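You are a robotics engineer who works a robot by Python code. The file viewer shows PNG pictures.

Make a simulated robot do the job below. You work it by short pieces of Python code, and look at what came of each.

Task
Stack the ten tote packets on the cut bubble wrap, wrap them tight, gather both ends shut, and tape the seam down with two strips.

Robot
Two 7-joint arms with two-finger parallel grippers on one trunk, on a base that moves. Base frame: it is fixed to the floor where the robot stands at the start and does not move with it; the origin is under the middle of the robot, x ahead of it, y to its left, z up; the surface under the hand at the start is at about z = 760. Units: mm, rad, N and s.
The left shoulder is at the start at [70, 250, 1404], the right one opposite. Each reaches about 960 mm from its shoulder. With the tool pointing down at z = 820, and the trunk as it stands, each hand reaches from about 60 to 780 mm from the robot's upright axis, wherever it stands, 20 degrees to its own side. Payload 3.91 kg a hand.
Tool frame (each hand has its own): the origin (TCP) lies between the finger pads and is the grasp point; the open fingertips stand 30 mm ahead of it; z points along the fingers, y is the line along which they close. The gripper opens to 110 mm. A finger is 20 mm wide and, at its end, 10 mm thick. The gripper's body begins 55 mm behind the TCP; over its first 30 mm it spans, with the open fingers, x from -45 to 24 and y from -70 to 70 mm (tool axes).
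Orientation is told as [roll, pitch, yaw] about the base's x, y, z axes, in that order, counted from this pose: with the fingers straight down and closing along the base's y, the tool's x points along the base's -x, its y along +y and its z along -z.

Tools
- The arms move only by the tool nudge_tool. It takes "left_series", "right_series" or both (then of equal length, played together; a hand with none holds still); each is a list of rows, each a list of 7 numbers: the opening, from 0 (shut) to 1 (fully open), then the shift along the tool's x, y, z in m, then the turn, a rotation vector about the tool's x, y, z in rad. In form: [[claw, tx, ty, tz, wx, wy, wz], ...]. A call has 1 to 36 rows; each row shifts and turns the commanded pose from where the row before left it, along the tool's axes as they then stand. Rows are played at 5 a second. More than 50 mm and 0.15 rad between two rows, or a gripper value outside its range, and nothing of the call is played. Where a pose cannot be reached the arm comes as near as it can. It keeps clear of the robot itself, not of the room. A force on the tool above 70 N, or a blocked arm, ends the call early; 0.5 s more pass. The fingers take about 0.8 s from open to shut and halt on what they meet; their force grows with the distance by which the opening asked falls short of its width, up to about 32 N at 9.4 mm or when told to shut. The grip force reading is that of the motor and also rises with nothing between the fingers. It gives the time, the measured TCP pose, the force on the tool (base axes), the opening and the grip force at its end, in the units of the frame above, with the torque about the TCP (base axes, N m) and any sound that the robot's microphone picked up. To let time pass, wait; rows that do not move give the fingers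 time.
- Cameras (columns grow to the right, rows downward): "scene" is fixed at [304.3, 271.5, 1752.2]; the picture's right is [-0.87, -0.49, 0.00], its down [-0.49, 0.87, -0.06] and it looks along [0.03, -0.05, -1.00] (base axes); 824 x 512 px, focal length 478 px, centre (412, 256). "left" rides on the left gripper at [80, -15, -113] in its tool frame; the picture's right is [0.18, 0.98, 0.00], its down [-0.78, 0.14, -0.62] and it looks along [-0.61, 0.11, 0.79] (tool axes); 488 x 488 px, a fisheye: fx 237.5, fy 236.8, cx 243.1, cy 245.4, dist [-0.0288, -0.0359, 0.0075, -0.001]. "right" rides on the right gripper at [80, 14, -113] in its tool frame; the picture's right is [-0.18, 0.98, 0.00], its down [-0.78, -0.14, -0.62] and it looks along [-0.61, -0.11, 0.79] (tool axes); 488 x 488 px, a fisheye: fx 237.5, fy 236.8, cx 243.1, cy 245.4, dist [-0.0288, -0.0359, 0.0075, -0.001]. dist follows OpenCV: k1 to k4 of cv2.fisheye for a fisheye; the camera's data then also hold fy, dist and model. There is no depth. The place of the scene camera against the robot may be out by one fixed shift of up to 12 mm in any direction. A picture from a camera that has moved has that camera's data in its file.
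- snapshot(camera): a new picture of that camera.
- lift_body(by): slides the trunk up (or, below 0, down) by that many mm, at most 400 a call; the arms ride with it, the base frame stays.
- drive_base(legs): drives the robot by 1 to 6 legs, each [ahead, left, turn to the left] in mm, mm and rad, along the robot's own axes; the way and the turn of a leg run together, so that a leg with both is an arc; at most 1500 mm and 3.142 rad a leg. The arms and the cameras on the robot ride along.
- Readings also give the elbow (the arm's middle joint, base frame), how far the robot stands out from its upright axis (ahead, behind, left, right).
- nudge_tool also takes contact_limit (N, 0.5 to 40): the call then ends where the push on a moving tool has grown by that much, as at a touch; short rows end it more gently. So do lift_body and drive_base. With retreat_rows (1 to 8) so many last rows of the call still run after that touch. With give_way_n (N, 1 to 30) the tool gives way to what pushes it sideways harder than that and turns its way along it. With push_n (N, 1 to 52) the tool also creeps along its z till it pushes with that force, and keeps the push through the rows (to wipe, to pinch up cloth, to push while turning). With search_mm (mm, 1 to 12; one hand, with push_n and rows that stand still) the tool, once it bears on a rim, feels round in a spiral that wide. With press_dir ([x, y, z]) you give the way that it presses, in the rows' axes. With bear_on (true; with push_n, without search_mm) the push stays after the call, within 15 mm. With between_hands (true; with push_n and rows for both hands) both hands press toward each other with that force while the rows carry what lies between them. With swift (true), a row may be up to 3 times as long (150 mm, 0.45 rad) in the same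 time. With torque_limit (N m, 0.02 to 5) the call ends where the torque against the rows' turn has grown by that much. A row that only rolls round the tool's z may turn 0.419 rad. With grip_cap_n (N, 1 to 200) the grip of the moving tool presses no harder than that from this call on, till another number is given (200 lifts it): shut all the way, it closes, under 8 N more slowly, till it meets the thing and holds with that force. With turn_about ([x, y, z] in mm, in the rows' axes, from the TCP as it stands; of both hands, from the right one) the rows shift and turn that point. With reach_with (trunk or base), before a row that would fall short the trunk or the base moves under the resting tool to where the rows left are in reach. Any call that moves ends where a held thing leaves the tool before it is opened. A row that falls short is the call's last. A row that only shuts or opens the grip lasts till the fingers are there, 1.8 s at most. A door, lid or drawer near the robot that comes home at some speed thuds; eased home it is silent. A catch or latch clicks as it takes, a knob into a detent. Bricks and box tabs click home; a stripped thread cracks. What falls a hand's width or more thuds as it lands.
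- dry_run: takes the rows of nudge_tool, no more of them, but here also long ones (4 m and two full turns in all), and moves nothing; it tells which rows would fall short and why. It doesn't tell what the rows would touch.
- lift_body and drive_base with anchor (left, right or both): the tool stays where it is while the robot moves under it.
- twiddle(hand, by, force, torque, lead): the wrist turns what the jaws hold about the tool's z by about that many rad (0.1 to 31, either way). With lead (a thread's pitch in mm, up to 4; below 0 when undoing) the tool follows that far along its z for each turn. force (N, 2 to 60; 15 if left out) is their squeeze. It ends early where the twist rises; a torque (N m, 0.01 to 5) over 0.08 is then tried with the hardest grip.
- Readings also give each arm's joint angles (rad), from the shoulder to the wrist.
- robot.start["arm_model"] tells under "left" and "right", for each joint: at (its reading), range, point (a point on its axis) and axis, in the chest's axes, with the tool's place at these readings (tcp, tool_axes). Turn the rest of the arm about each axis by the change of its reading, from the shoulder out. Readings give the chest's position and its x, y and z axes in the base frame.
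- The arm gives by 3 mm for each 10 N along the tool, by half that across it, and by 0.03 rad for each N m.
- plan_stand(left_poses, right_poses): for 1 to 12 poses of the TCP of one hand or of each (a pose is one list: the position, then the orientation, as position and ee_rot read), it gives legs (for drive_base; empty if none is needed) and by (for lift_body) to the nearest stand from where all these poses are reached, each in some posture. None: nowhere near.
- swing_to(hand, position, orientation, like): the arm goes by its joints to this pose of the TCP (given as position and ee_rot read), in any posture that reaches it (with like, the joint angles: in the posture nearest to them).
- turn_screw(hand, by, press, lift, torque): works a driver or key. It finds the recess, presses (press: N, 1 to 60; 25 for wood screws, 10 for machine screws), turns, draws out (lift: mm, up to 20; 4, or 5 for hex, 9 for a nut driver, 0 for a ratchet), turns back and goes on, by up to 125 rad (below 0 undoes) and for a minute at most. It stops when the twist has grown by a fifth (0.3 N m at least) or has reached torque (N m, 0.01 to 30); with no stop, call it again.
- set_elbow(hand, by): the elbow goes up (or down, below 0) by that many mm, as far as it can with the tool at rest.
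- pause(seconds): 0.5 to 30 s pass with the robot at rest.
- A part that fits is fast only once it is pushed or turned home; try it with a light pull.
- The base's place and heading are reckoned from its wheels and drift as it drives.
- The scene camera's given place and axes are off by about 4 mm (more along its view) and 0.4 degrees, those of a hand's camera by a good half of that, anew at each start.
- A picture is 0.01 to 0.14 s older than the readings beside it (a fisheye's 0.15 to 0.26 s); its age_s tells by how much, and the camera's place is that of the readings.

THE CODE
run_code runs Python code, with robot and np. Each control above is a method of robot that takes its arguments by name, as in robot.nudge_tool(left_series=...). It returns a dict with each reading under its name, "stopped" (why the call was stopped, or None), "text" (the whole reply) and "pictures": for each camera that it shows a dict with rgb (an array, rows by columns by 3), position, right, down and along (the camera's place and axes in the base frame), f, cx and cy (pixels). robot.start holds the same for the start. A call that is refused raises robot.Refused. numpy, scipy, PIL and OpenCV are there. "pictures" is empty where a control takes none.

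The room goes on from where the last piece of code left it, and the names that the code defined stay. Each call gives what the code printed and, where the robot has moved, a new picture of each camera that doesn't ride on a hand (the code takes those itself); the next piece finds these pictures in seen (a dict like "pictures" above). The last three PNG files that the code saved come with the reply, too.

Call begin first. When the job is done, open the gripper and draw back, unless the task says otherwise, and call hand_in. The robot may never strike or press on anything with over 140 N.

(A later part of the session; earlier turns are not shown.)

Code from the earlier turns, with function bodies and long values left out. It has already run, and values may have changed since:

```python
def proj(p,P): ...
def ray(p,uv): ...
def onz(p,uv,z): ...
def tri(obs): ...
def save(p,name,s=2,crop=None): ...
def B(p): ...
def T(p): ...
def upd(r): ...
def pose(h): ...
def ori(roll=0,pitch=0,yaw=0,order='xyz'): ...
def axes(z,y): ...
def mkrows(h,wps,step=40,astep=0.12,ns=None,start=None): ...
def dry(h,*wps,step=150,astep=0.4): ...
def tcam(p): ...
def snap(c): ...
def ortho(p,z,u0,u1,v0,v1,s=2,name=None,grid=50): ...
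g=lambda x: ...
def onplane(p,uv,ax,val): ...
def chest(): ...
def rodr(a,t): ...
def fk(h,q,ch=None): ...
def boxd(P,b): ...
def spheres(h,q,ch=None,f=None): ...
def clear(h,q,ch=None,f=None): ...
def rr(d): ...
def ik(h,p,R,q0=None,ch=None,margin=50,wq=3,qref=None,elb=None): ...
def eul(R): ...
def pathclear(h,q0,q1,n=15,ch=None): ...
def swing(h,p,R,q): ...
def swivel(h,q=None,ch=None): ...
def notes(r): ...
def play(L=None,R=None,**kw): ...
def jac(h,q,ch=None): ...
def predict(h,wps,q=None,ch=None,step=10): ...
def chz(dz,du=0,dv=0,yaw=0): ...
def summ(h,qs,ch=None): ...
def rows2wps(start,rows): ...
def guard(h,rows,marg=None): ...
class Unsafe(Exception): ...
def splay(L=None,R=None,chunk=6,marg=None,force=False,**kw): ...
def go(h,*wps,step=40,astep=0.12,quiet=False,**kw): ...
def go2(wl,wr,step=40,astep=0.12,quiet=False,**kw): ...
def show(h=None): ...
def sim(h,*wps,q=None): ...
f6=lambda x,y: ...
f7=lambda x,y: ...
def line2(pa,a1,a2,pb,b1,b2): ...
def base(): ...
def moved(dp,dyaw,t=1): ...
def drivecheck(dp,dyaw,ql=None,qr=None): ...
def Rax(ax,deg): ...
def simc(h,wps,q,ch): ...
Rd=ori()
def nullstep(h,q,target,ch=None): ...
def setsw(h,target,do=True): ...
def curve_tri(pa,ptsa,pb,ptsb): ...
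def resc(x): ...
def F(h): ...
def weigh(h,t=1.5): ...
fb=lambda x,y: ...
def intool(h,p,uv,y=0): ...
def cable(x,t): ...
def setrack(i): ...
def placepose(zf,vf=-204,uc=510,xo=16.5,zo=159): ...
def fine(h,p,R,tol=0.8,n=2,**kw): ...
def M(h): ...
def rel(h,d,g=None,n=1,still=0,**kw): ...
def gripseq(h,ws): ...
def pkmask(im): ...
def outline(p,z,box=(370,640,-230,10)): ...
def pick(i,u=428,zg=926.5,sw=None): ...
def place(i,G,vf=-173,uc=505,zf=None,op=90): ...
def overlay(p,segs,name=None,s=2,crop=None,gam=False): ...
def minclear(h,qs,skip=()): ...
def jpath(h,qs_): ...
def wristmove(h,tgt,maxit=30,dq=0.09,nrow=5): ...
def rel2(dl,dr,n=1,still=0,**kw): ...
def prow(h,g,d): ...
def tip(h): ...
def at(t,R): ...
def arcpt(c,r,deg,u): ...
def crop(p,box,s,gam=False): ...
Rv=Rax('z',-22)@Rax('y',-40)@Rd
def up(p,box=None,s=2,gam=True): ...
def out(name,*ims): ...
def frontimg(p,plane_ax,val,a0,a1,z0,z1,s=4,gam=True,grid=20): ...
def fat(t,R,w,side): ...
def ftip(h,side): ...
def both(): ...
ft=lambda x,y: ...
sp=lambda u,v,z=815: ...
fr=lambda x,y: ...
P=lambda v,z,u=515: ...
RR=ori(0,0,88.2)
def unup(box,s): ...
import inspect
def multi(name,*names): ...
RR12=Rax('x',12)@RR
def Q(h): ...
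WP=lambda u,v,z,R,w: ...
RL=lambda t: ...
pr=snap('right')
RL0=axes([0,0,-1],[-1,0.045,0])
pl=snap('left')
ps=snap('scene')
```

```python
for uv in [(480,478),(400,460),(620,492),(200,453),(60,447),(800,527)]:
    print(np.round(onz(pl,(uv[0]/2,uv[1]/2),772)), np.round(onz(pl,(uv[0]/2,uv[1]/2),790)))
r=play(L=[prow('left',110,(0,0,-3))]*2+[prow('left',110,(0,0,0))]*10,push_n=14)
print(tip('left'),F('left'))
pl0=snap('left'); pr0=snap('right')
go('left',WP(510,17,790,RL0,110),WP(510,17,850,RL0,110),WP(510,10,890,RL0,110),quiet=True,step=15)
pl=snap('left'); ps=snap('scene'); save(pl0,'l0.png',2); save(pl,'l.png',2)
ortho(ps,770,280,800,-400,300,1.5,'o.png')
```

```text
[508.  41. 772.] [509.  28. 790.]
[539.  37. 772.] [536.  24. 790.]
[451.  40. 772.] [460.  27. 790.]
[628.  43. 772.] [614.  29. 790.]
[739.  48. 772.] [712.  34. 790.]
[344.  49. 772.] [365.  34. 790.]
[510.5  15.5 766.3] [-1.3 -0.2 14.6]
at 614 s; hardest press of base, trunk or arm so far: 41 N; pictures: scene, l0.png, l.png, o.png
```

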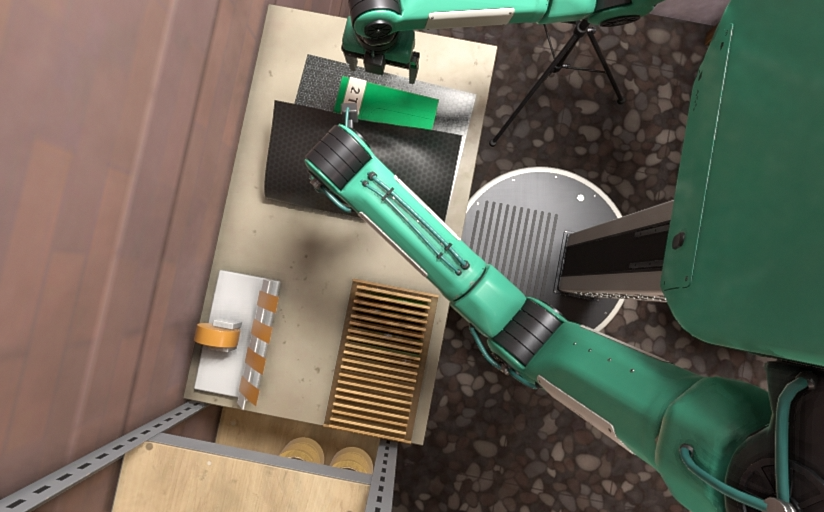

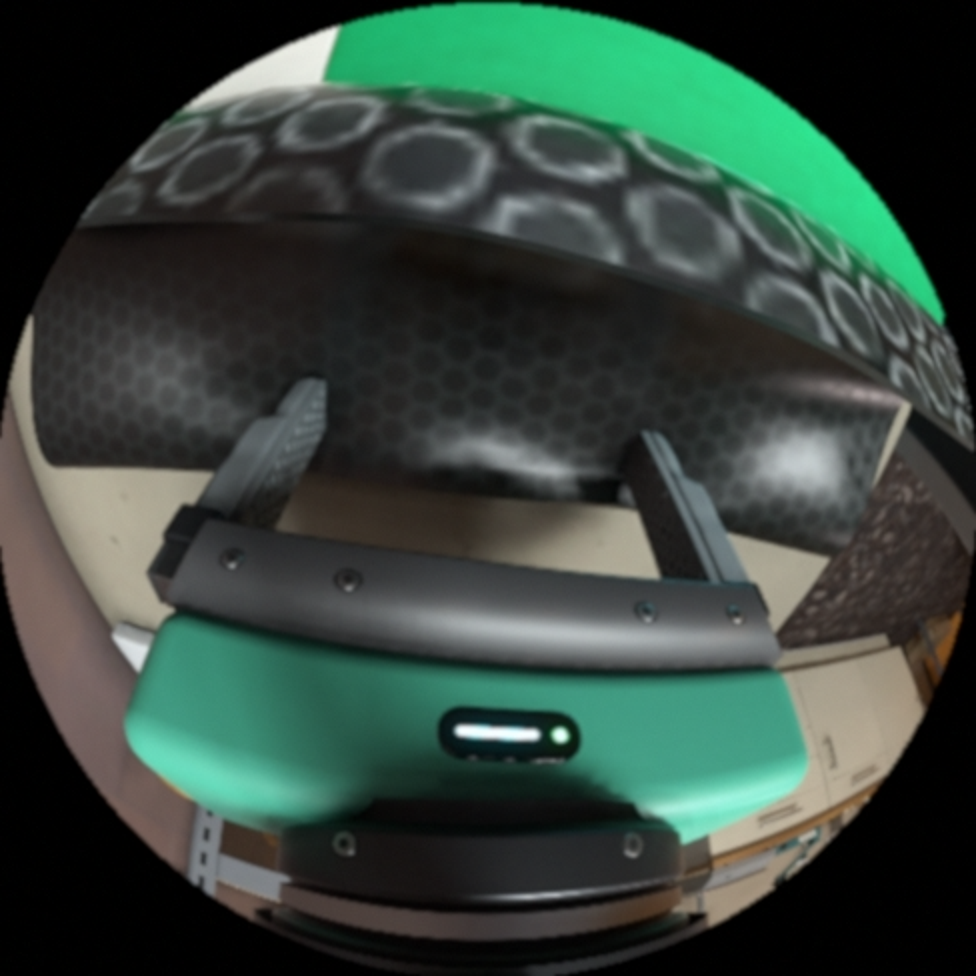

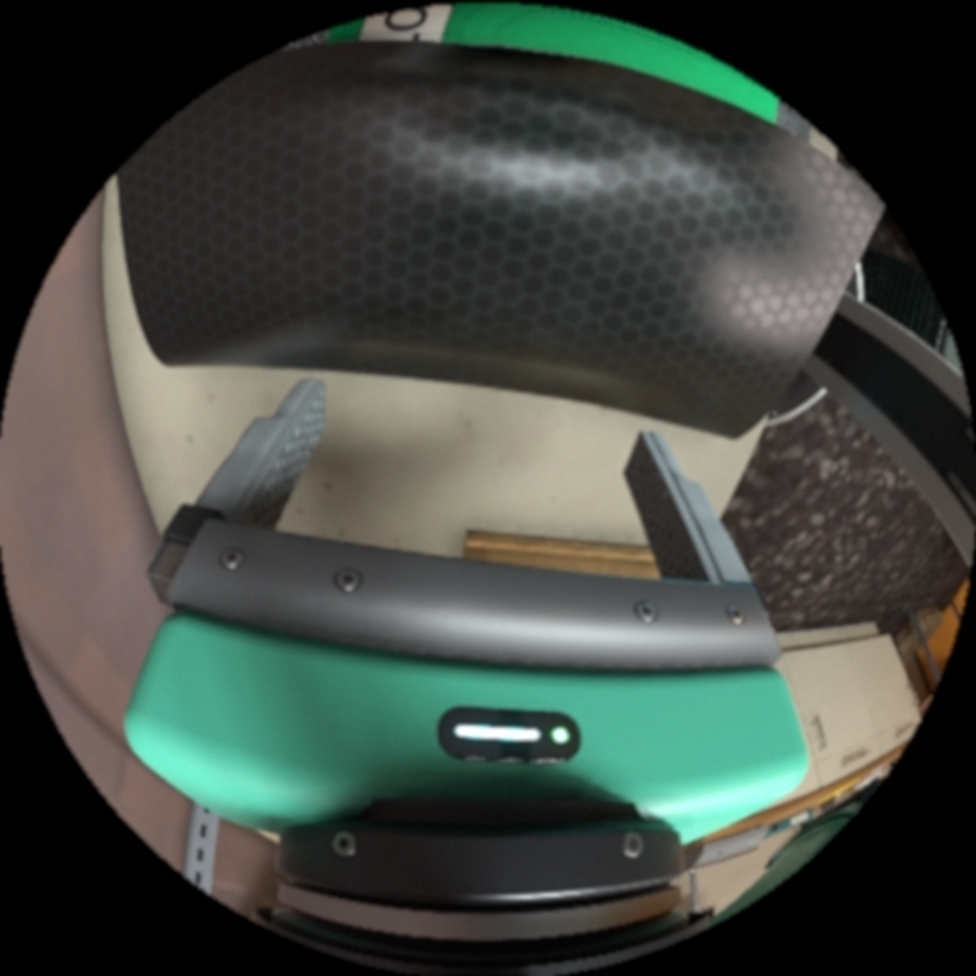

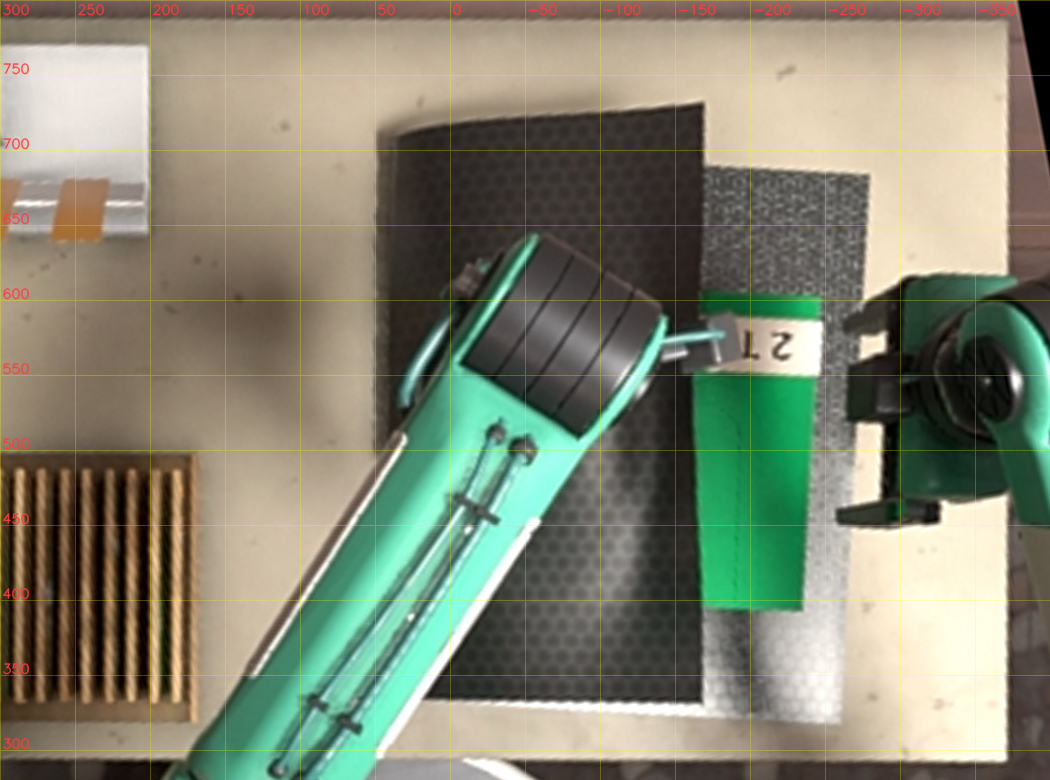

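```python
Rm=axes([0.25,-0.25,-1],[-0.5,0.85,0])
print(np.round(Rm*100))
sim('left',(np.array([450,20,930.]),Rm,110),(np.array([333,-8,900.]),Rv,110))
```

```text
[[-86. -46.  24.]
 [-51.  83. -24.]
 [ -9. -32. -94.]]
left {} lim [1.27, 0.31, 1.26, 0.58, 2.49, 0.28, 0.91] q [0.12, 0.42, -1.3, 1.93, -0.37, -1.16, 1.07] elb [ 121.2  393.9 1074. ] 24.7
at 614 s; hardest press of base, trunk or arm so far: 41 N; pictures: none, as the robot has not moved
```

```python
go('left',(np.array([450,20,930.]),Rm,110),(np.array([333,-8,900.]),Rv,110),quiet=True)
show('left')
pl=snap('left'); out('l.png',up(pl))
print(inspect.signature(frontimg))
```

```text
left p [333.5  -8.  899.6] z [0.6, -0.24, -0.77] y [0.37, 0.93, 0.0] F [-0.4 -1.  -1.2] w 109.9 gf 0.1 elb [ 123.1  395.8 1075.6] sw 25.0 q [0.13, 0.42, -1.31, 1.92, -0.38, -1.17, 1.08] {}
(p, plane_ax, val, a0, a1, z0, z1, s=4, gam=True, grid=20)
at 620 s; hardest press of base, trunk or arm so far: 41 N; pictures: scene, l.png
```

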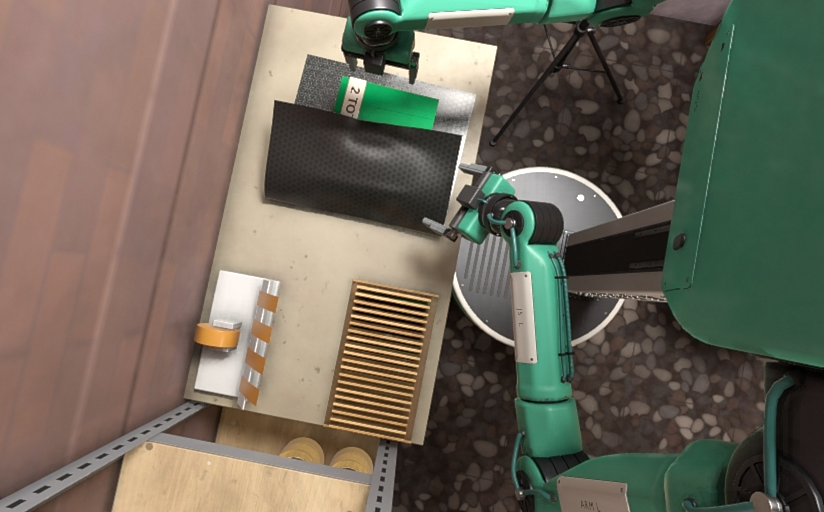

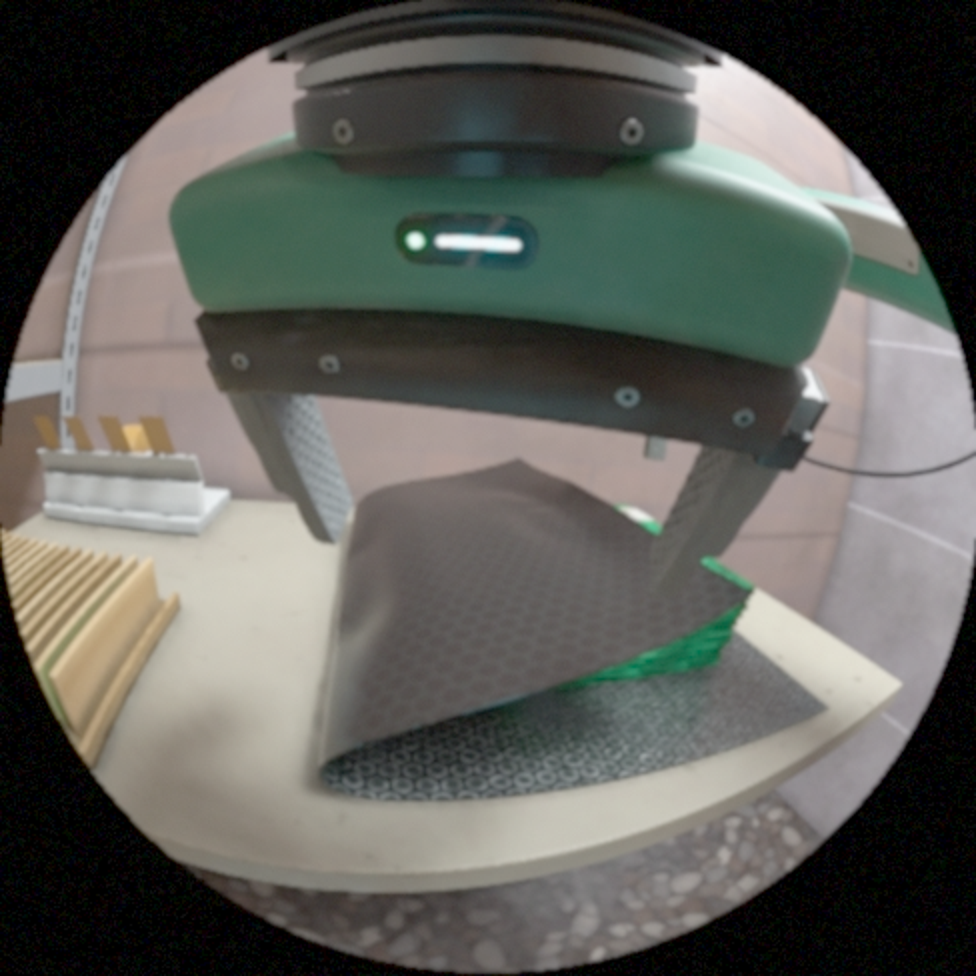

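```python
im=frontimg(pl,0,335,80,-200,750,860,s=4)
print(type(im))
out('f.png',im)
pl2=snap('left')
out('z.png',up(pl,(0,250,120,400),6) if False else up(pl,None,4)[1000:1600,0:500])
ps=snap('scene'); ortho(ps,800,300,520,150,300,5,'o.png')
```

```text
Traceback (most recent call last):
  File "code125", line 2, in <module>
    im=frontimg(pl,0,335,80,-200,750,860,s=4)
  File "code73", line 18, in frontimg
    uv=proj(p,P).astype(np.float32);im=cv2.remap(g(p['rgb']) if gam else p['rgb'],uv[...,0],uv[...,1],cv2.INTER_CUBIC);ov=im.copy()
                                       ~~~~~~~~~^^^^^^^^^^^^^^^^^^^^^^^^^^^^^^^^^^^^^^^^^^^^^^^^^^^^^^^^^^^^^^^^^^^^^^
cv2.error: OpenCV(4.12.0) /io/opencv/modules/imgproc/src/imgwarp.cpp:1703: error: (-215:Assertion failed) !_map1.empty() in function 'remap'
at 620 s; hardest press of base, trunk or arm so far: 41 N; pictures: none, as the robot has not moved
```

```python
im=frontimg(pl,0,335,-200,80,750,860,s=4)
out('f.png',im)
out('z.png',up(pl,None,4)[1000:1600,0:500])
ps=snap('scene'); _=ortho(ps,800,300,520,150,300,5,'o.png')
```

```text
at 620 s; hardest press of base, trunk or arm so far: 41 N; pictures: f.png, z.png, o.png
```

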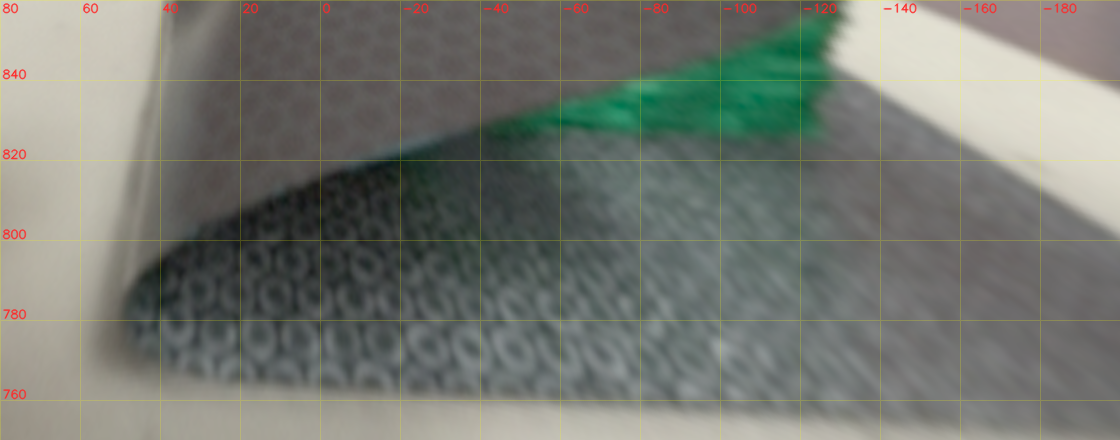

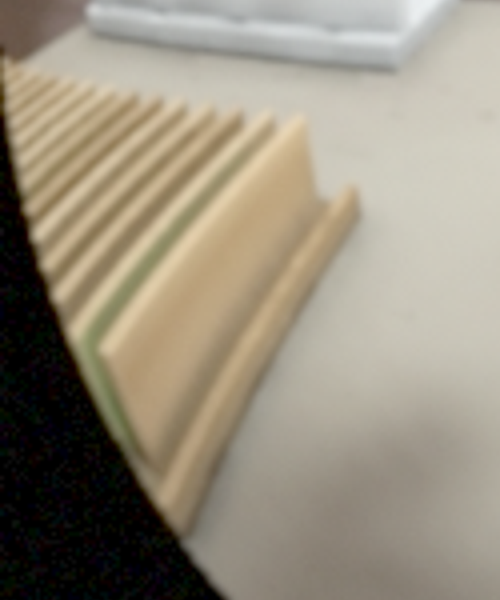

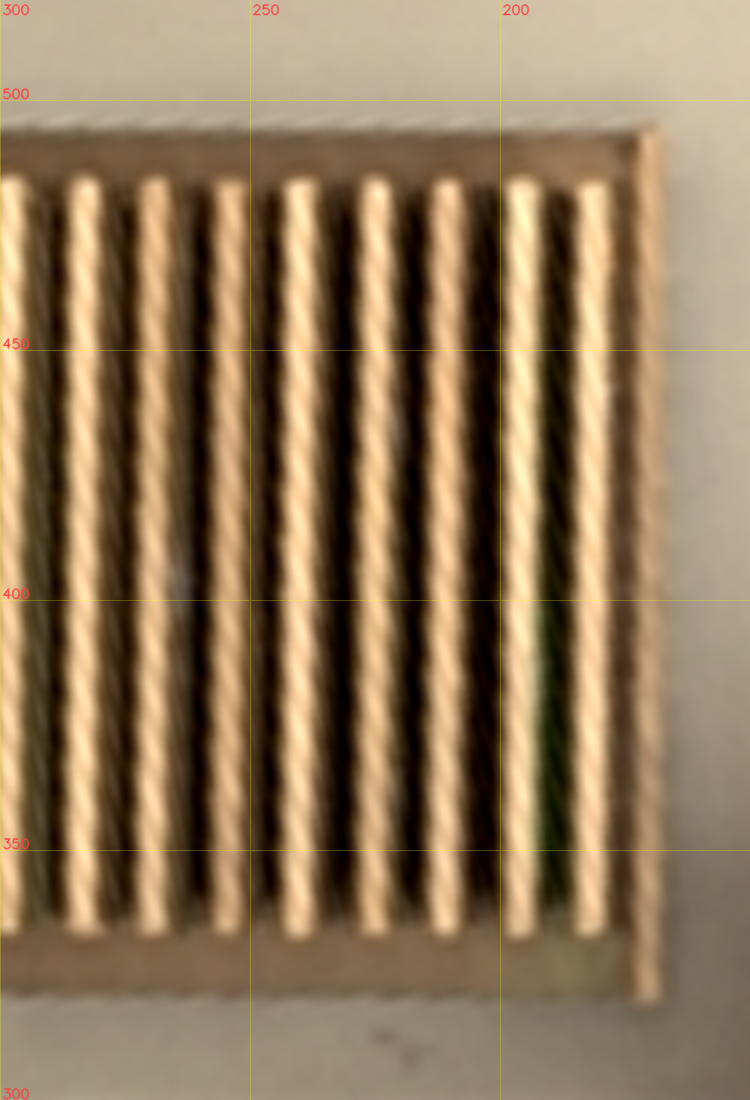

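```python
Rf=ori(0,0,-2.7)
Robs=axes([0.15,-0.45,-0.88],[0.0,0.89,-0.45])
go('left',(np.array([400,60,930.]),Rv,110),quiet=True)
sim('right',(np.array([440,-225,900.]),ori(0,0,40),60),(np.array([370,-205,880.]),Rf,60),(np.array([370,-200,797.]),Rf,60),(np.array([370,-160,797.]),Rf,60),(np.array([396,-160,797.]),Rf,60))
```

```text
right {'soft': 40, 'soft2': 83} lim [0.92, 0.19, 2.23, 0.61, 2.57, 0.25, 1.82] q [-0.15, -0.21, -0.01, 1.59, -0.21, -1.44, 0.06] elb [  31.6 -167.6 1053.3] -20.5
at 621 s; hardest press of base, trunk or arm so far: 41 N; pictures: scene
```

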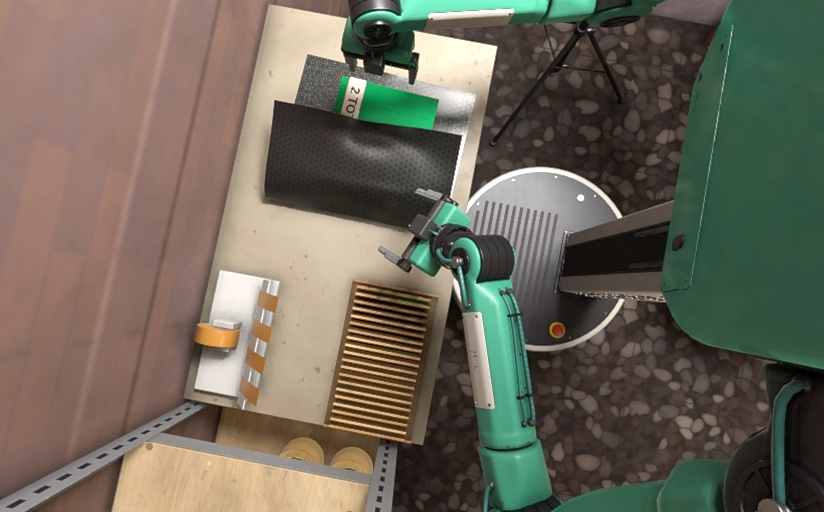

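```python
go('right',(np.array([505,-205,915.]),Rf,60),quiet=True); show('right')
sim('right',(np.array([370,-205,890.]),Rf,60),(np.array([370,-200,797.]),Rf,60))
go('right',(np.array([370,-205,890.]),Rf,60),(np.array([370,-200,799.]),Rf,60),quiet=True); show('right')
pr=snap('right'); pl=snap('left'); out('r.png',up(pr)); out('l.png',up(pl))
```

```text
right p [ 503.7 -204.4  915. ] z [0.0, 0.0, -1.0] y [0.05, 1.0, 0.0] F [-0.3 -0.1  0.2] w 60.7 gf 0.0 elb [ 136.  -193.3 1054.6] sw -10.7 q [0.12, -0.14, 0.03, 1.66, -0.15, -1.77, 0.01] {'soft': 72}
right {'soft': 72, 'soft2': 83} lim [0.93, 0.25, 2.54, 0.59, 2.71, 0.24, 2.98] q [-0.21, -0.14, 0.01, 1.66, -0.14, -1.45, 0.03] elb [   5.3 -195.2 1051.9] -14.1
right p [ 371.3 -200.6  797.9] z [-0.0, -0.0, -1.0] y [0.04, 1.0, -0.0] F [-0.3  0.5 -0.1] w 60.7 gf 0.0 elb [   3.8 -197.5 1051.3] sw -13.6 q [-0.22, -0.13, 0.0, 1.67, -0.13, -1.45, 0.03] {'soft': 72}
at 628 s; hardest press of base, trunk or arm so far: 41 N; pictures: scene, r.png, l.png
```

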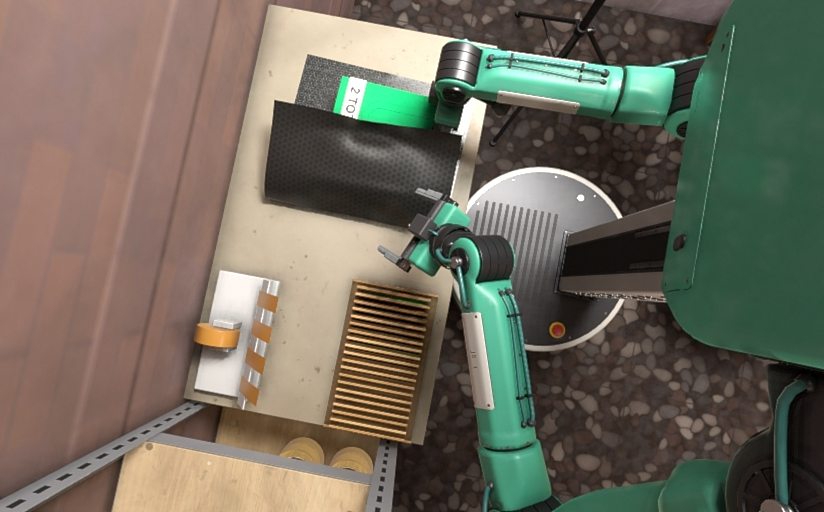

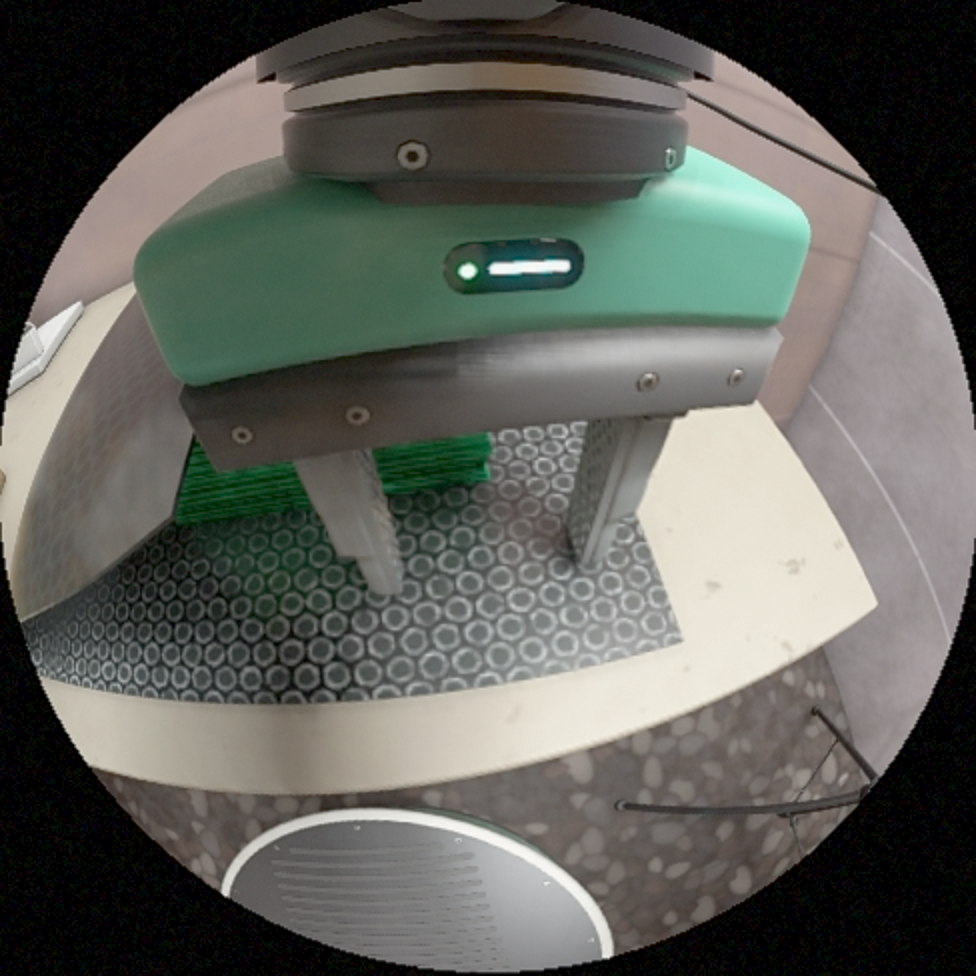

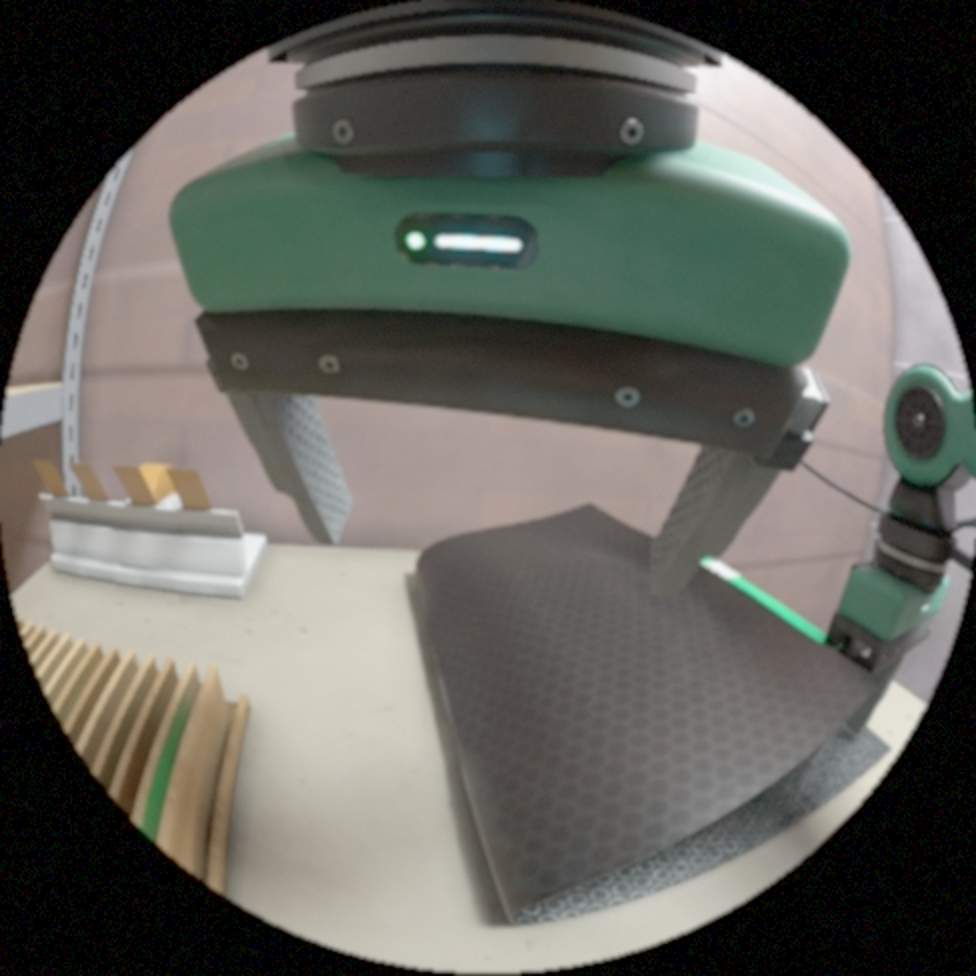

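```python
go('right',(np.array([372,-162,798.]),Rf,60),quiet=True,step=12)
go('right',(np.array([396,-163,798.]),Rf,60),quiet=True,step=5)
print(tip('right'),F('right'))
pr=snap('right'); out('r.png',up(pr))
go('right',(np.array([375,-170,800.]),Rf,60),(np.array([372,-215,805.]),Rf,60),(np.array([372,-230,890.]),Rf,30),(np.array([500,-235,890.]),Rf,14),quiet=True)
pr=snap('right'); ps=snap('scene')
ortho(pr,831,310,720,-300,-140,2,'a.png',20); ortho(pr,763,310,720,-300,-140,2,'b.png',20); ortho(ps,831,310,720,-300,-140,2,'c.png',20); ortho(ps,763,310,720,-300,-140,2,'d.png',20)
multi('abc.png','a.png','b.png','c.png','d.png')
```

```text
[ 396.9 -163.8  769.5] [-1.1  0.1  0.4]
at 635 s; hardest press of base, trunk or arm so far: 41 N; pictures: scene, r.png, abc.png
```

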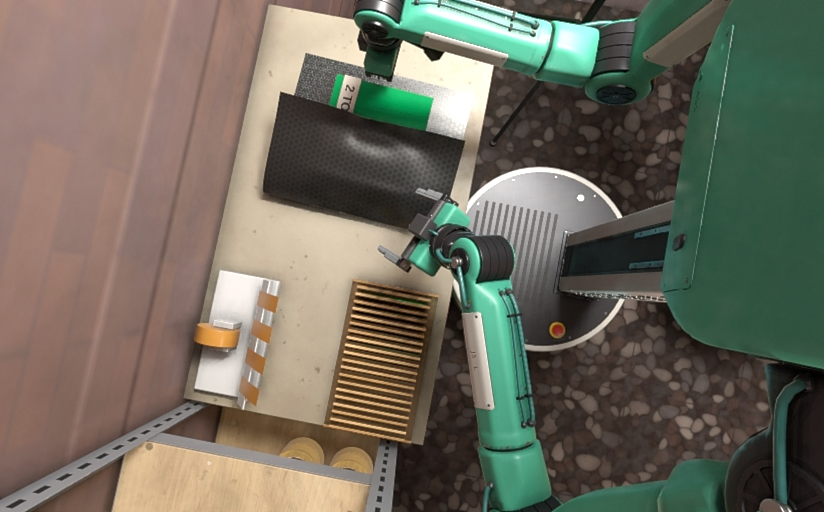

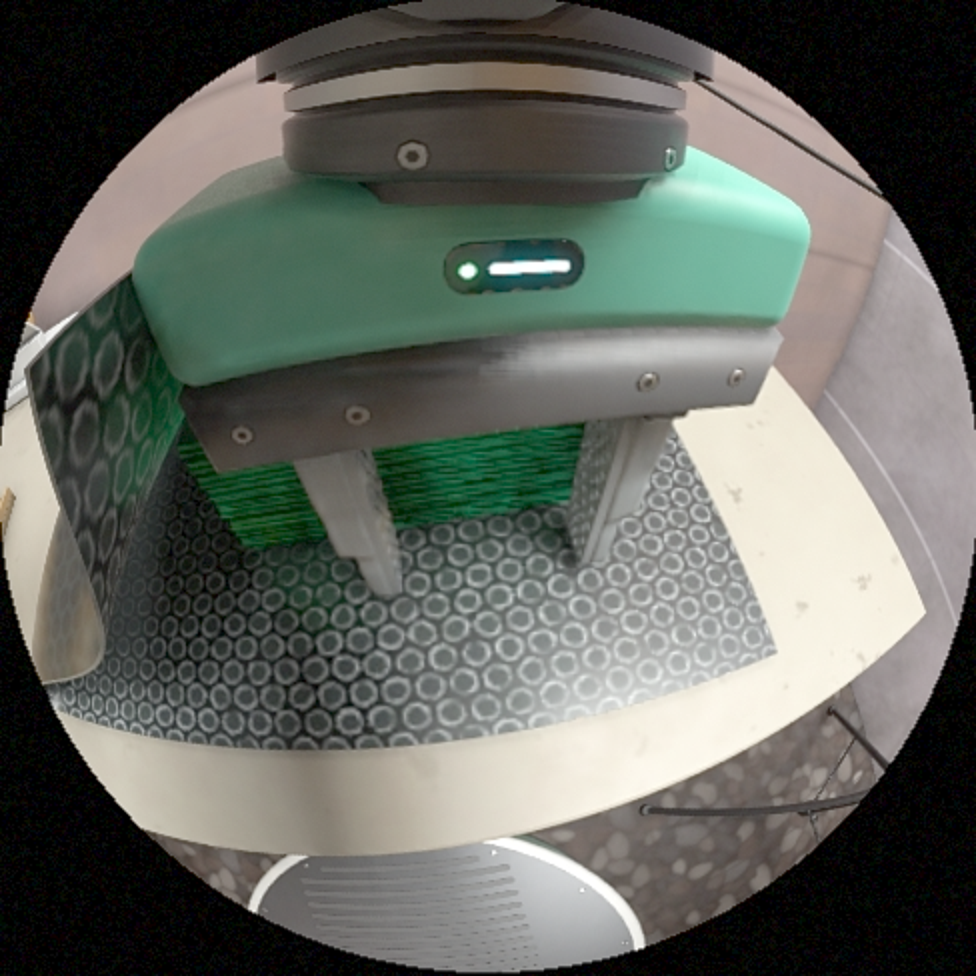

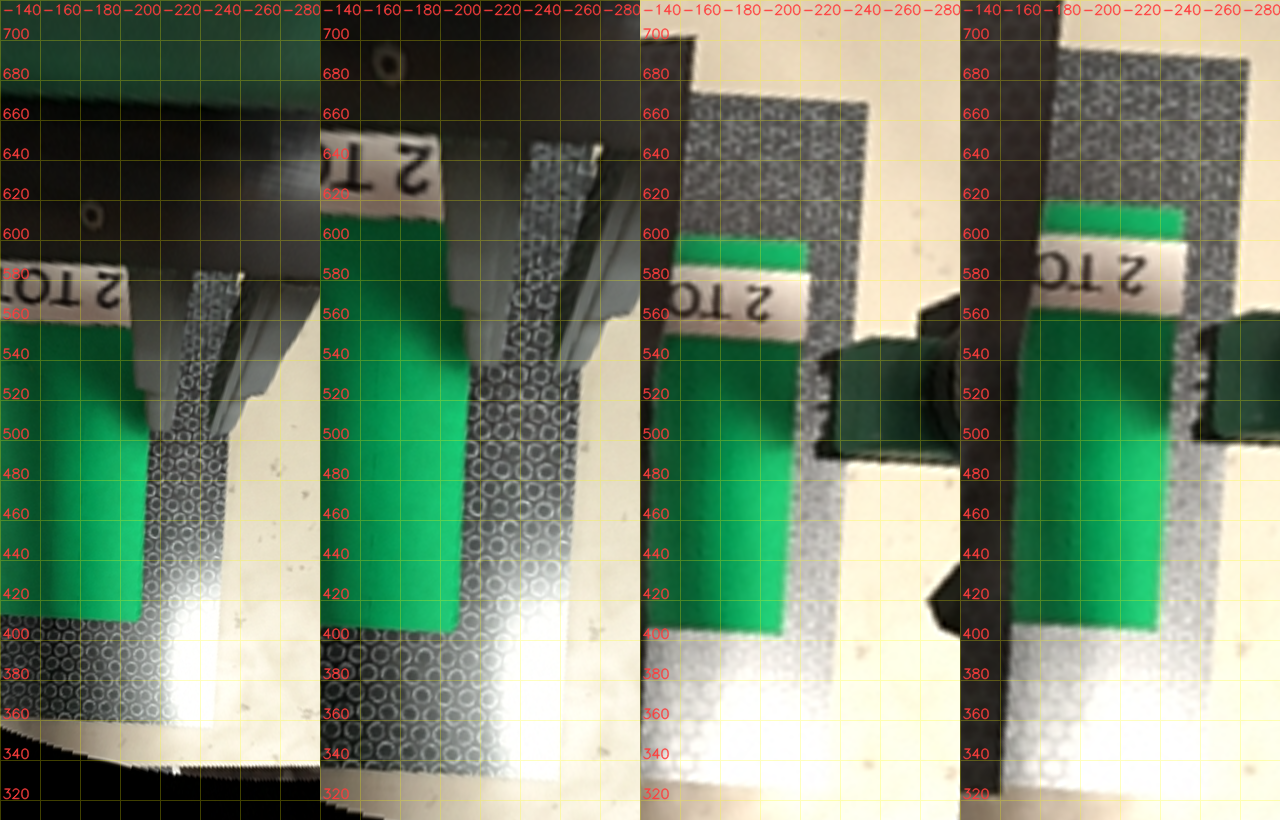

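```python
sim('left',(np.array([440,200,920.]),Rd,110))
go('left',(np.array([440,200,920.]),Rd,110),quiet=True); show('left')
pl=snap('left'); out('l.png',up(pl))
R35=Rax('z',-7)@Rax('x',3.5)@Rd
p0=fat(np.array([500,-229,766.]),R35,14,1)
go('right',(p0+np.array([0,-6,30]),R35,14),(p0+np.array([0,-2,8]),R35,14),quiet=True)
fine('right',p0+np.array([0,0,3]),R35)
print(ftip('right',1),ftip('right',-1),F('right'))
pr=snap('right'); out('r.png',up(pr))
```

```text
left {'post1': 52, 'board2': 117} lim [1.4, 0.98, 1.33, 0.5, 2.16, 0.52, 1.99] q [0.41, 0.67, -1.01, 1.83, 0.71, -1.49, 0.93] elb [ 208.8  486.2 1154.7] 60.2
left p [439.7 200.5 914.7] z [0.01, 0.0, -1.0] y [-0.01, 1.0, 0.0] F [0.7 0.2 0.4] w 109.9 gf 0.0 elb [ 204.5  488.  1150.5] sw 59.7 q [0.4, 0.68, -1.0, 1.84, 0.69, -1.49, 0.94] {'post1': 55}
[ 498.9 -229.2  769.4] [ 497.1 -243.5  768.7] [ 0.4  0.3 -1. ]
at 640 s; hardest press of base, trunk or arm so far: 41 N; pictures: scene, l.png, r.png
```

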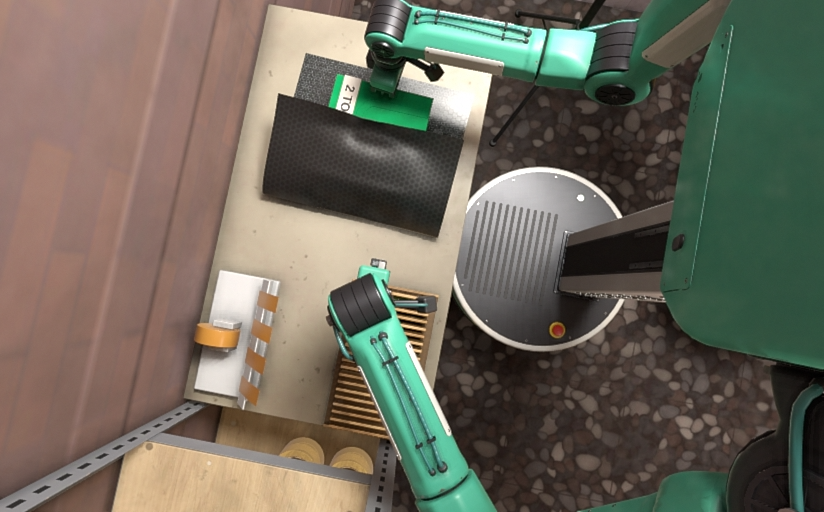

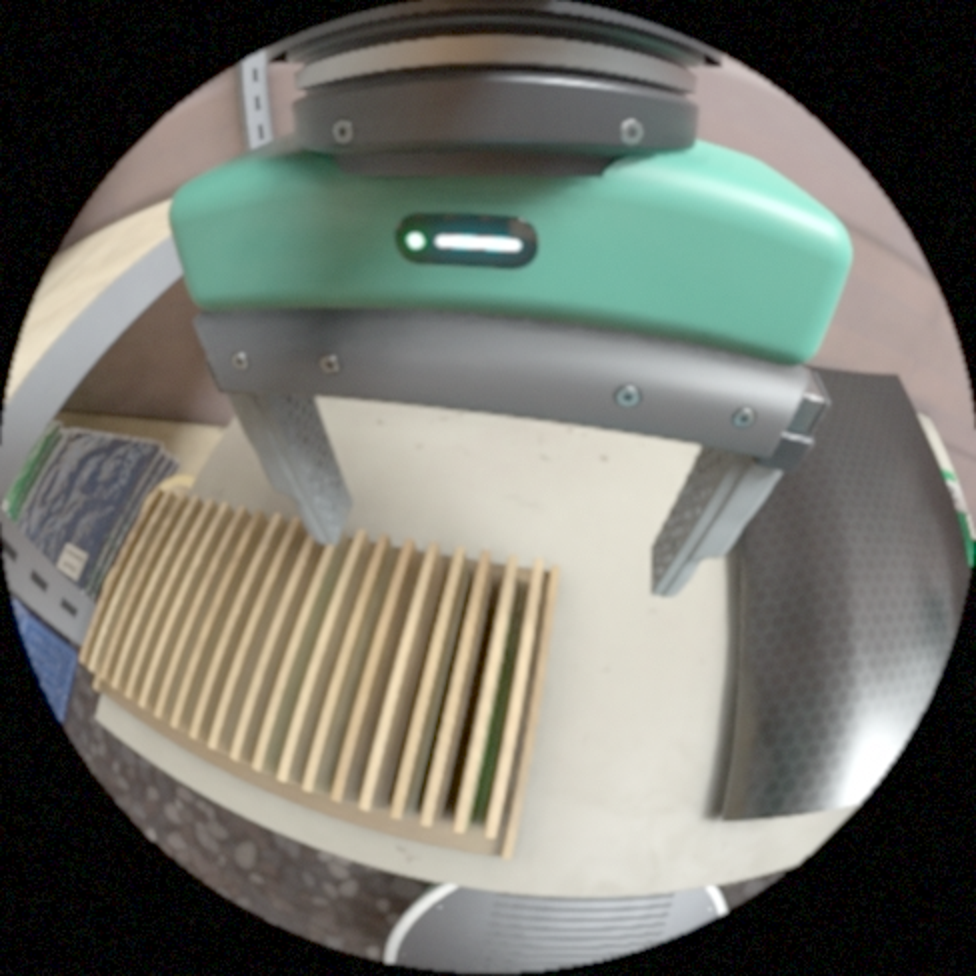

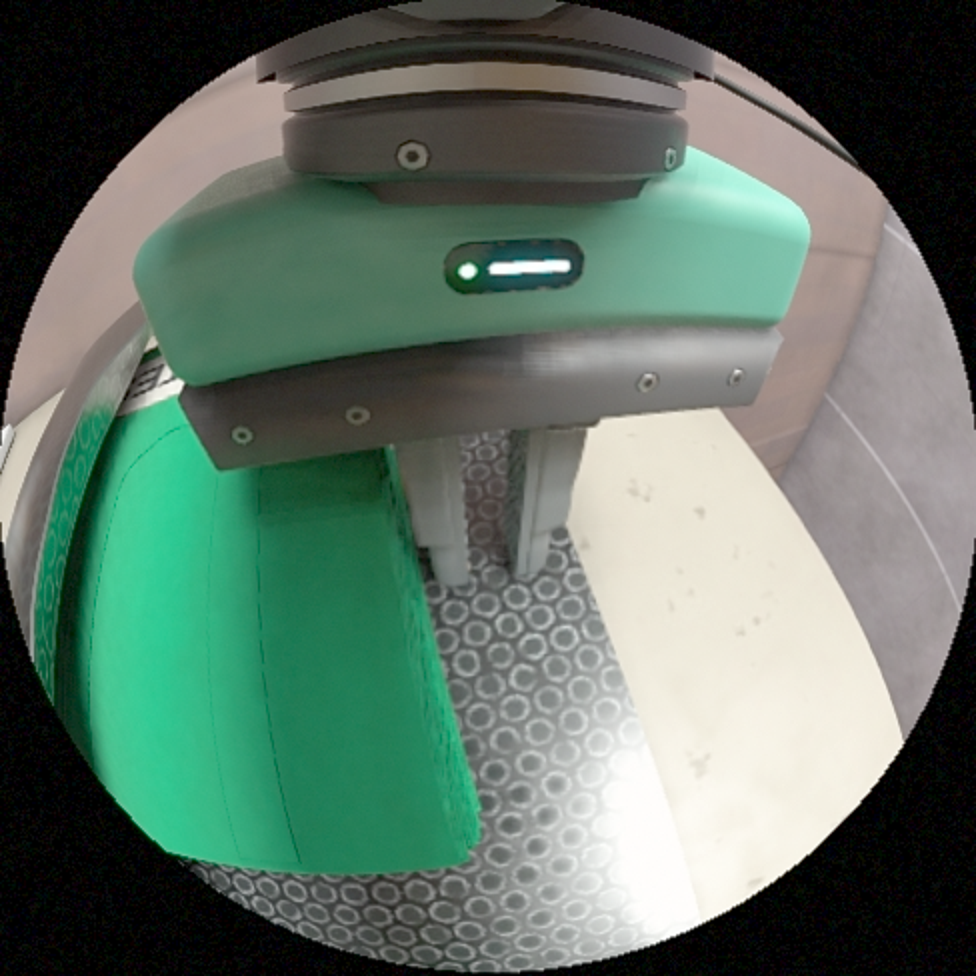

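```python
setsw('left',10); show('left')
def onepush(w0,w1,n=10,dw=4):
    play(R=[prow('right',w0,(0,0,0))]*3,push_n=n)
    y=pose('right')[1][:,1]
    ws=np.arange(w0+dw,w1+0.1,dw)
    rows=[prow('right',w,tuple(y*dw/2)) for w in ws]+[prow('right',ws[-1],(0,0,0))]*2
    play(R=rows,push_n=n)
    print(ftip('right',1),ftip('right',-1),F('right'))
onepush(14,74)
pr=snap('right'); out('r.png',up(pr)); ps=snap('scene')
_=ortho(ps,831,280,800,-400,300,1.5,'o.png')
```

```text
left swivel 15.3 dz -104.3
left p [438.2 199.2 915.9] z [0.0, -0.0, -1.0] y [-0.01, 1.0, -0.0] F [-0.1 -0.8 -0.4] w 109.9 gf 0.1 elb [  90.7  324.6 1052.9] sw 15.3 q [0.01, 0.2, -0.31, 1.84, 0.2, -1.77, 0.36] {}
[ 507.5 -171.3  765.3] [ 498.3 -244.4  762.6] [-0.5 -2.4  9.1]
at 647 s; hardest press of base, trunk or arm so far: 41 N; pictures: scene, r.png, o.png
```

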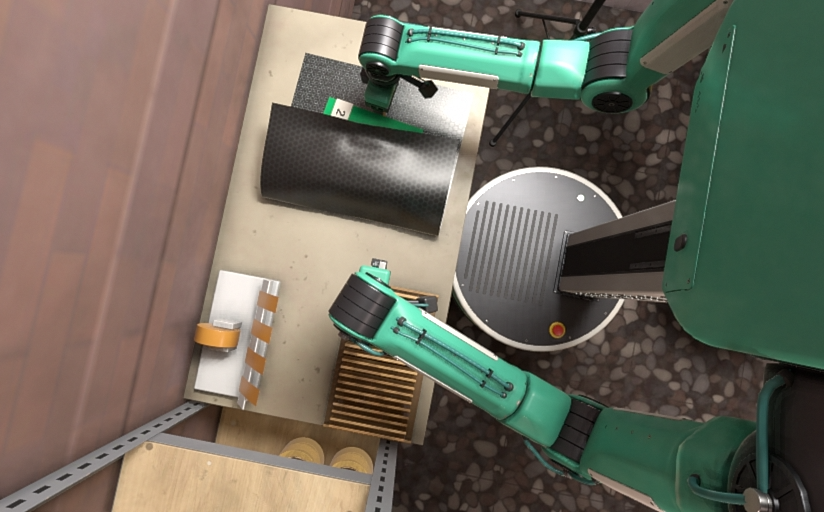

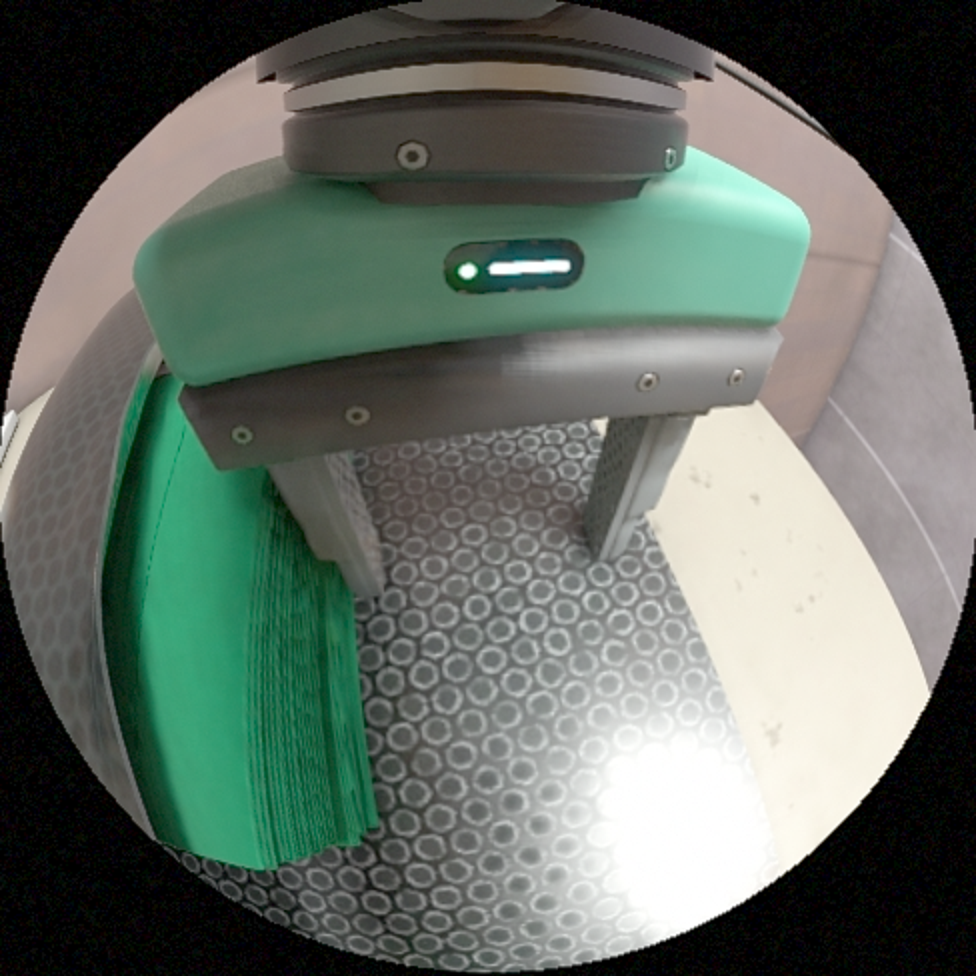

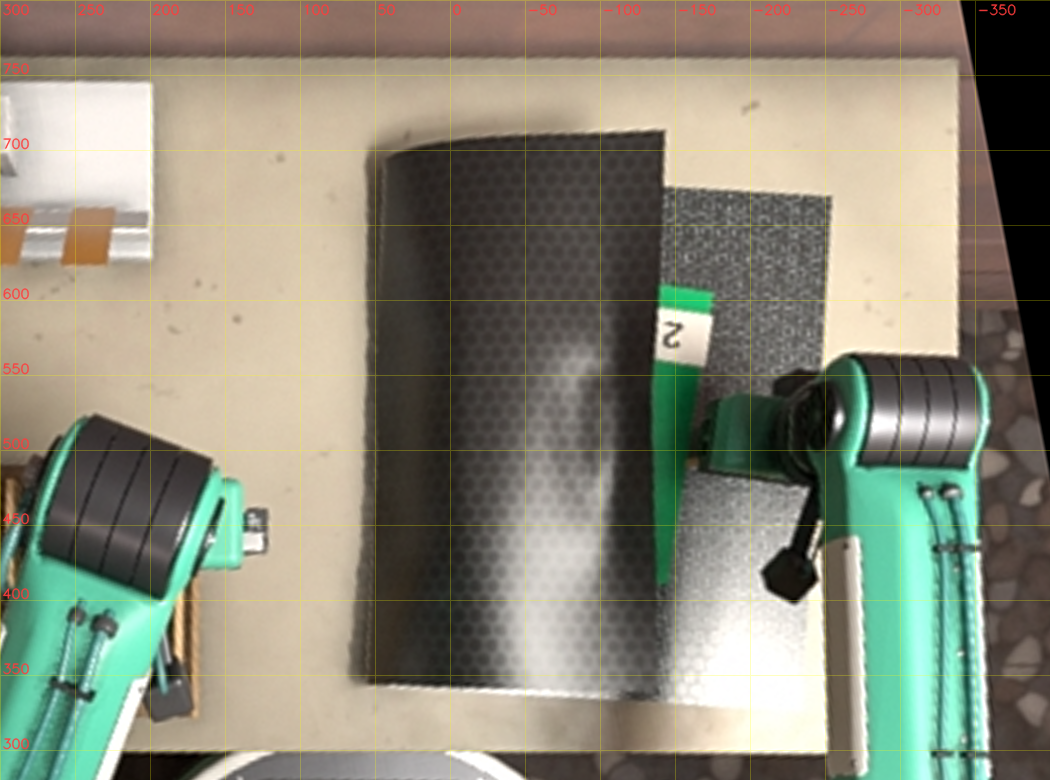

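```python
y=pose('right')[1][:,1]
play(R=[prow('right',66,tuple(-y*5+np.array([0,0,3]))),prow('right',60,tuple(-y*5+np.array([0,0,8])))])
R35=Rax('z',-3.3)@Rax('x',3.5)@Rd
p0=fat(np.array([524,-177,766.]),R35,14,1)
go('right',(p0+np.array([0,-12,12]),R35,30),(p0+np.array([0,-4,8]),R35,14),quiet=True)
fine('right',p0+np.array([0,0,3]),R35)
sim('left',(np.array([400,90,930.]),Rv,110),(np.array([320,10,900.]),Rv,110))
go('left',(np.array([400,90,930.]),Rv,110),(np.array([320,10,900.]),Rv,110),quiet=True); show('left')
onepush(14,58)
pr=snap('right'); out('r.png',up(pr)); ps=snap('scene'); pl=snap('left')
out('l.png',up(pl),frontimg(pl,0,338,-150,90,750,950,s=4))
_=ortho(ps,831,280,800,-400,300,1.5,'o.png')
```

```text
left {} lim [0.72, 0.52, 1.9, 0.49, 2.46, 0.23, 2.63] q [-0.43, 0.12, -0.66, 1.96, -0.4, -0.87, 0.36] elb [ -83.3  284.4 1076.3] -19.8
left p [318.5  10.7 899.2] z [0.6, -0.24, -0.77] y [0.37, 0.93, 0.0] F [0.1 0.8 0.3] w 109.9 gf 0.0 elb [ -86.5  283.1 1072.9] sw -20.5 q [-0.44, 0.11, -0.66, 1.96, -0.41, -0.87, 0.36] {}
[ 525.5 -135.3  766.6] [ 522.1 -193.5  763.7] [-0.2 -2.5  9.6]
at 658 s; hardest press of base, trunk or arm so far: 41 N; pictures: scene, r.png, l.png, o.png
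```

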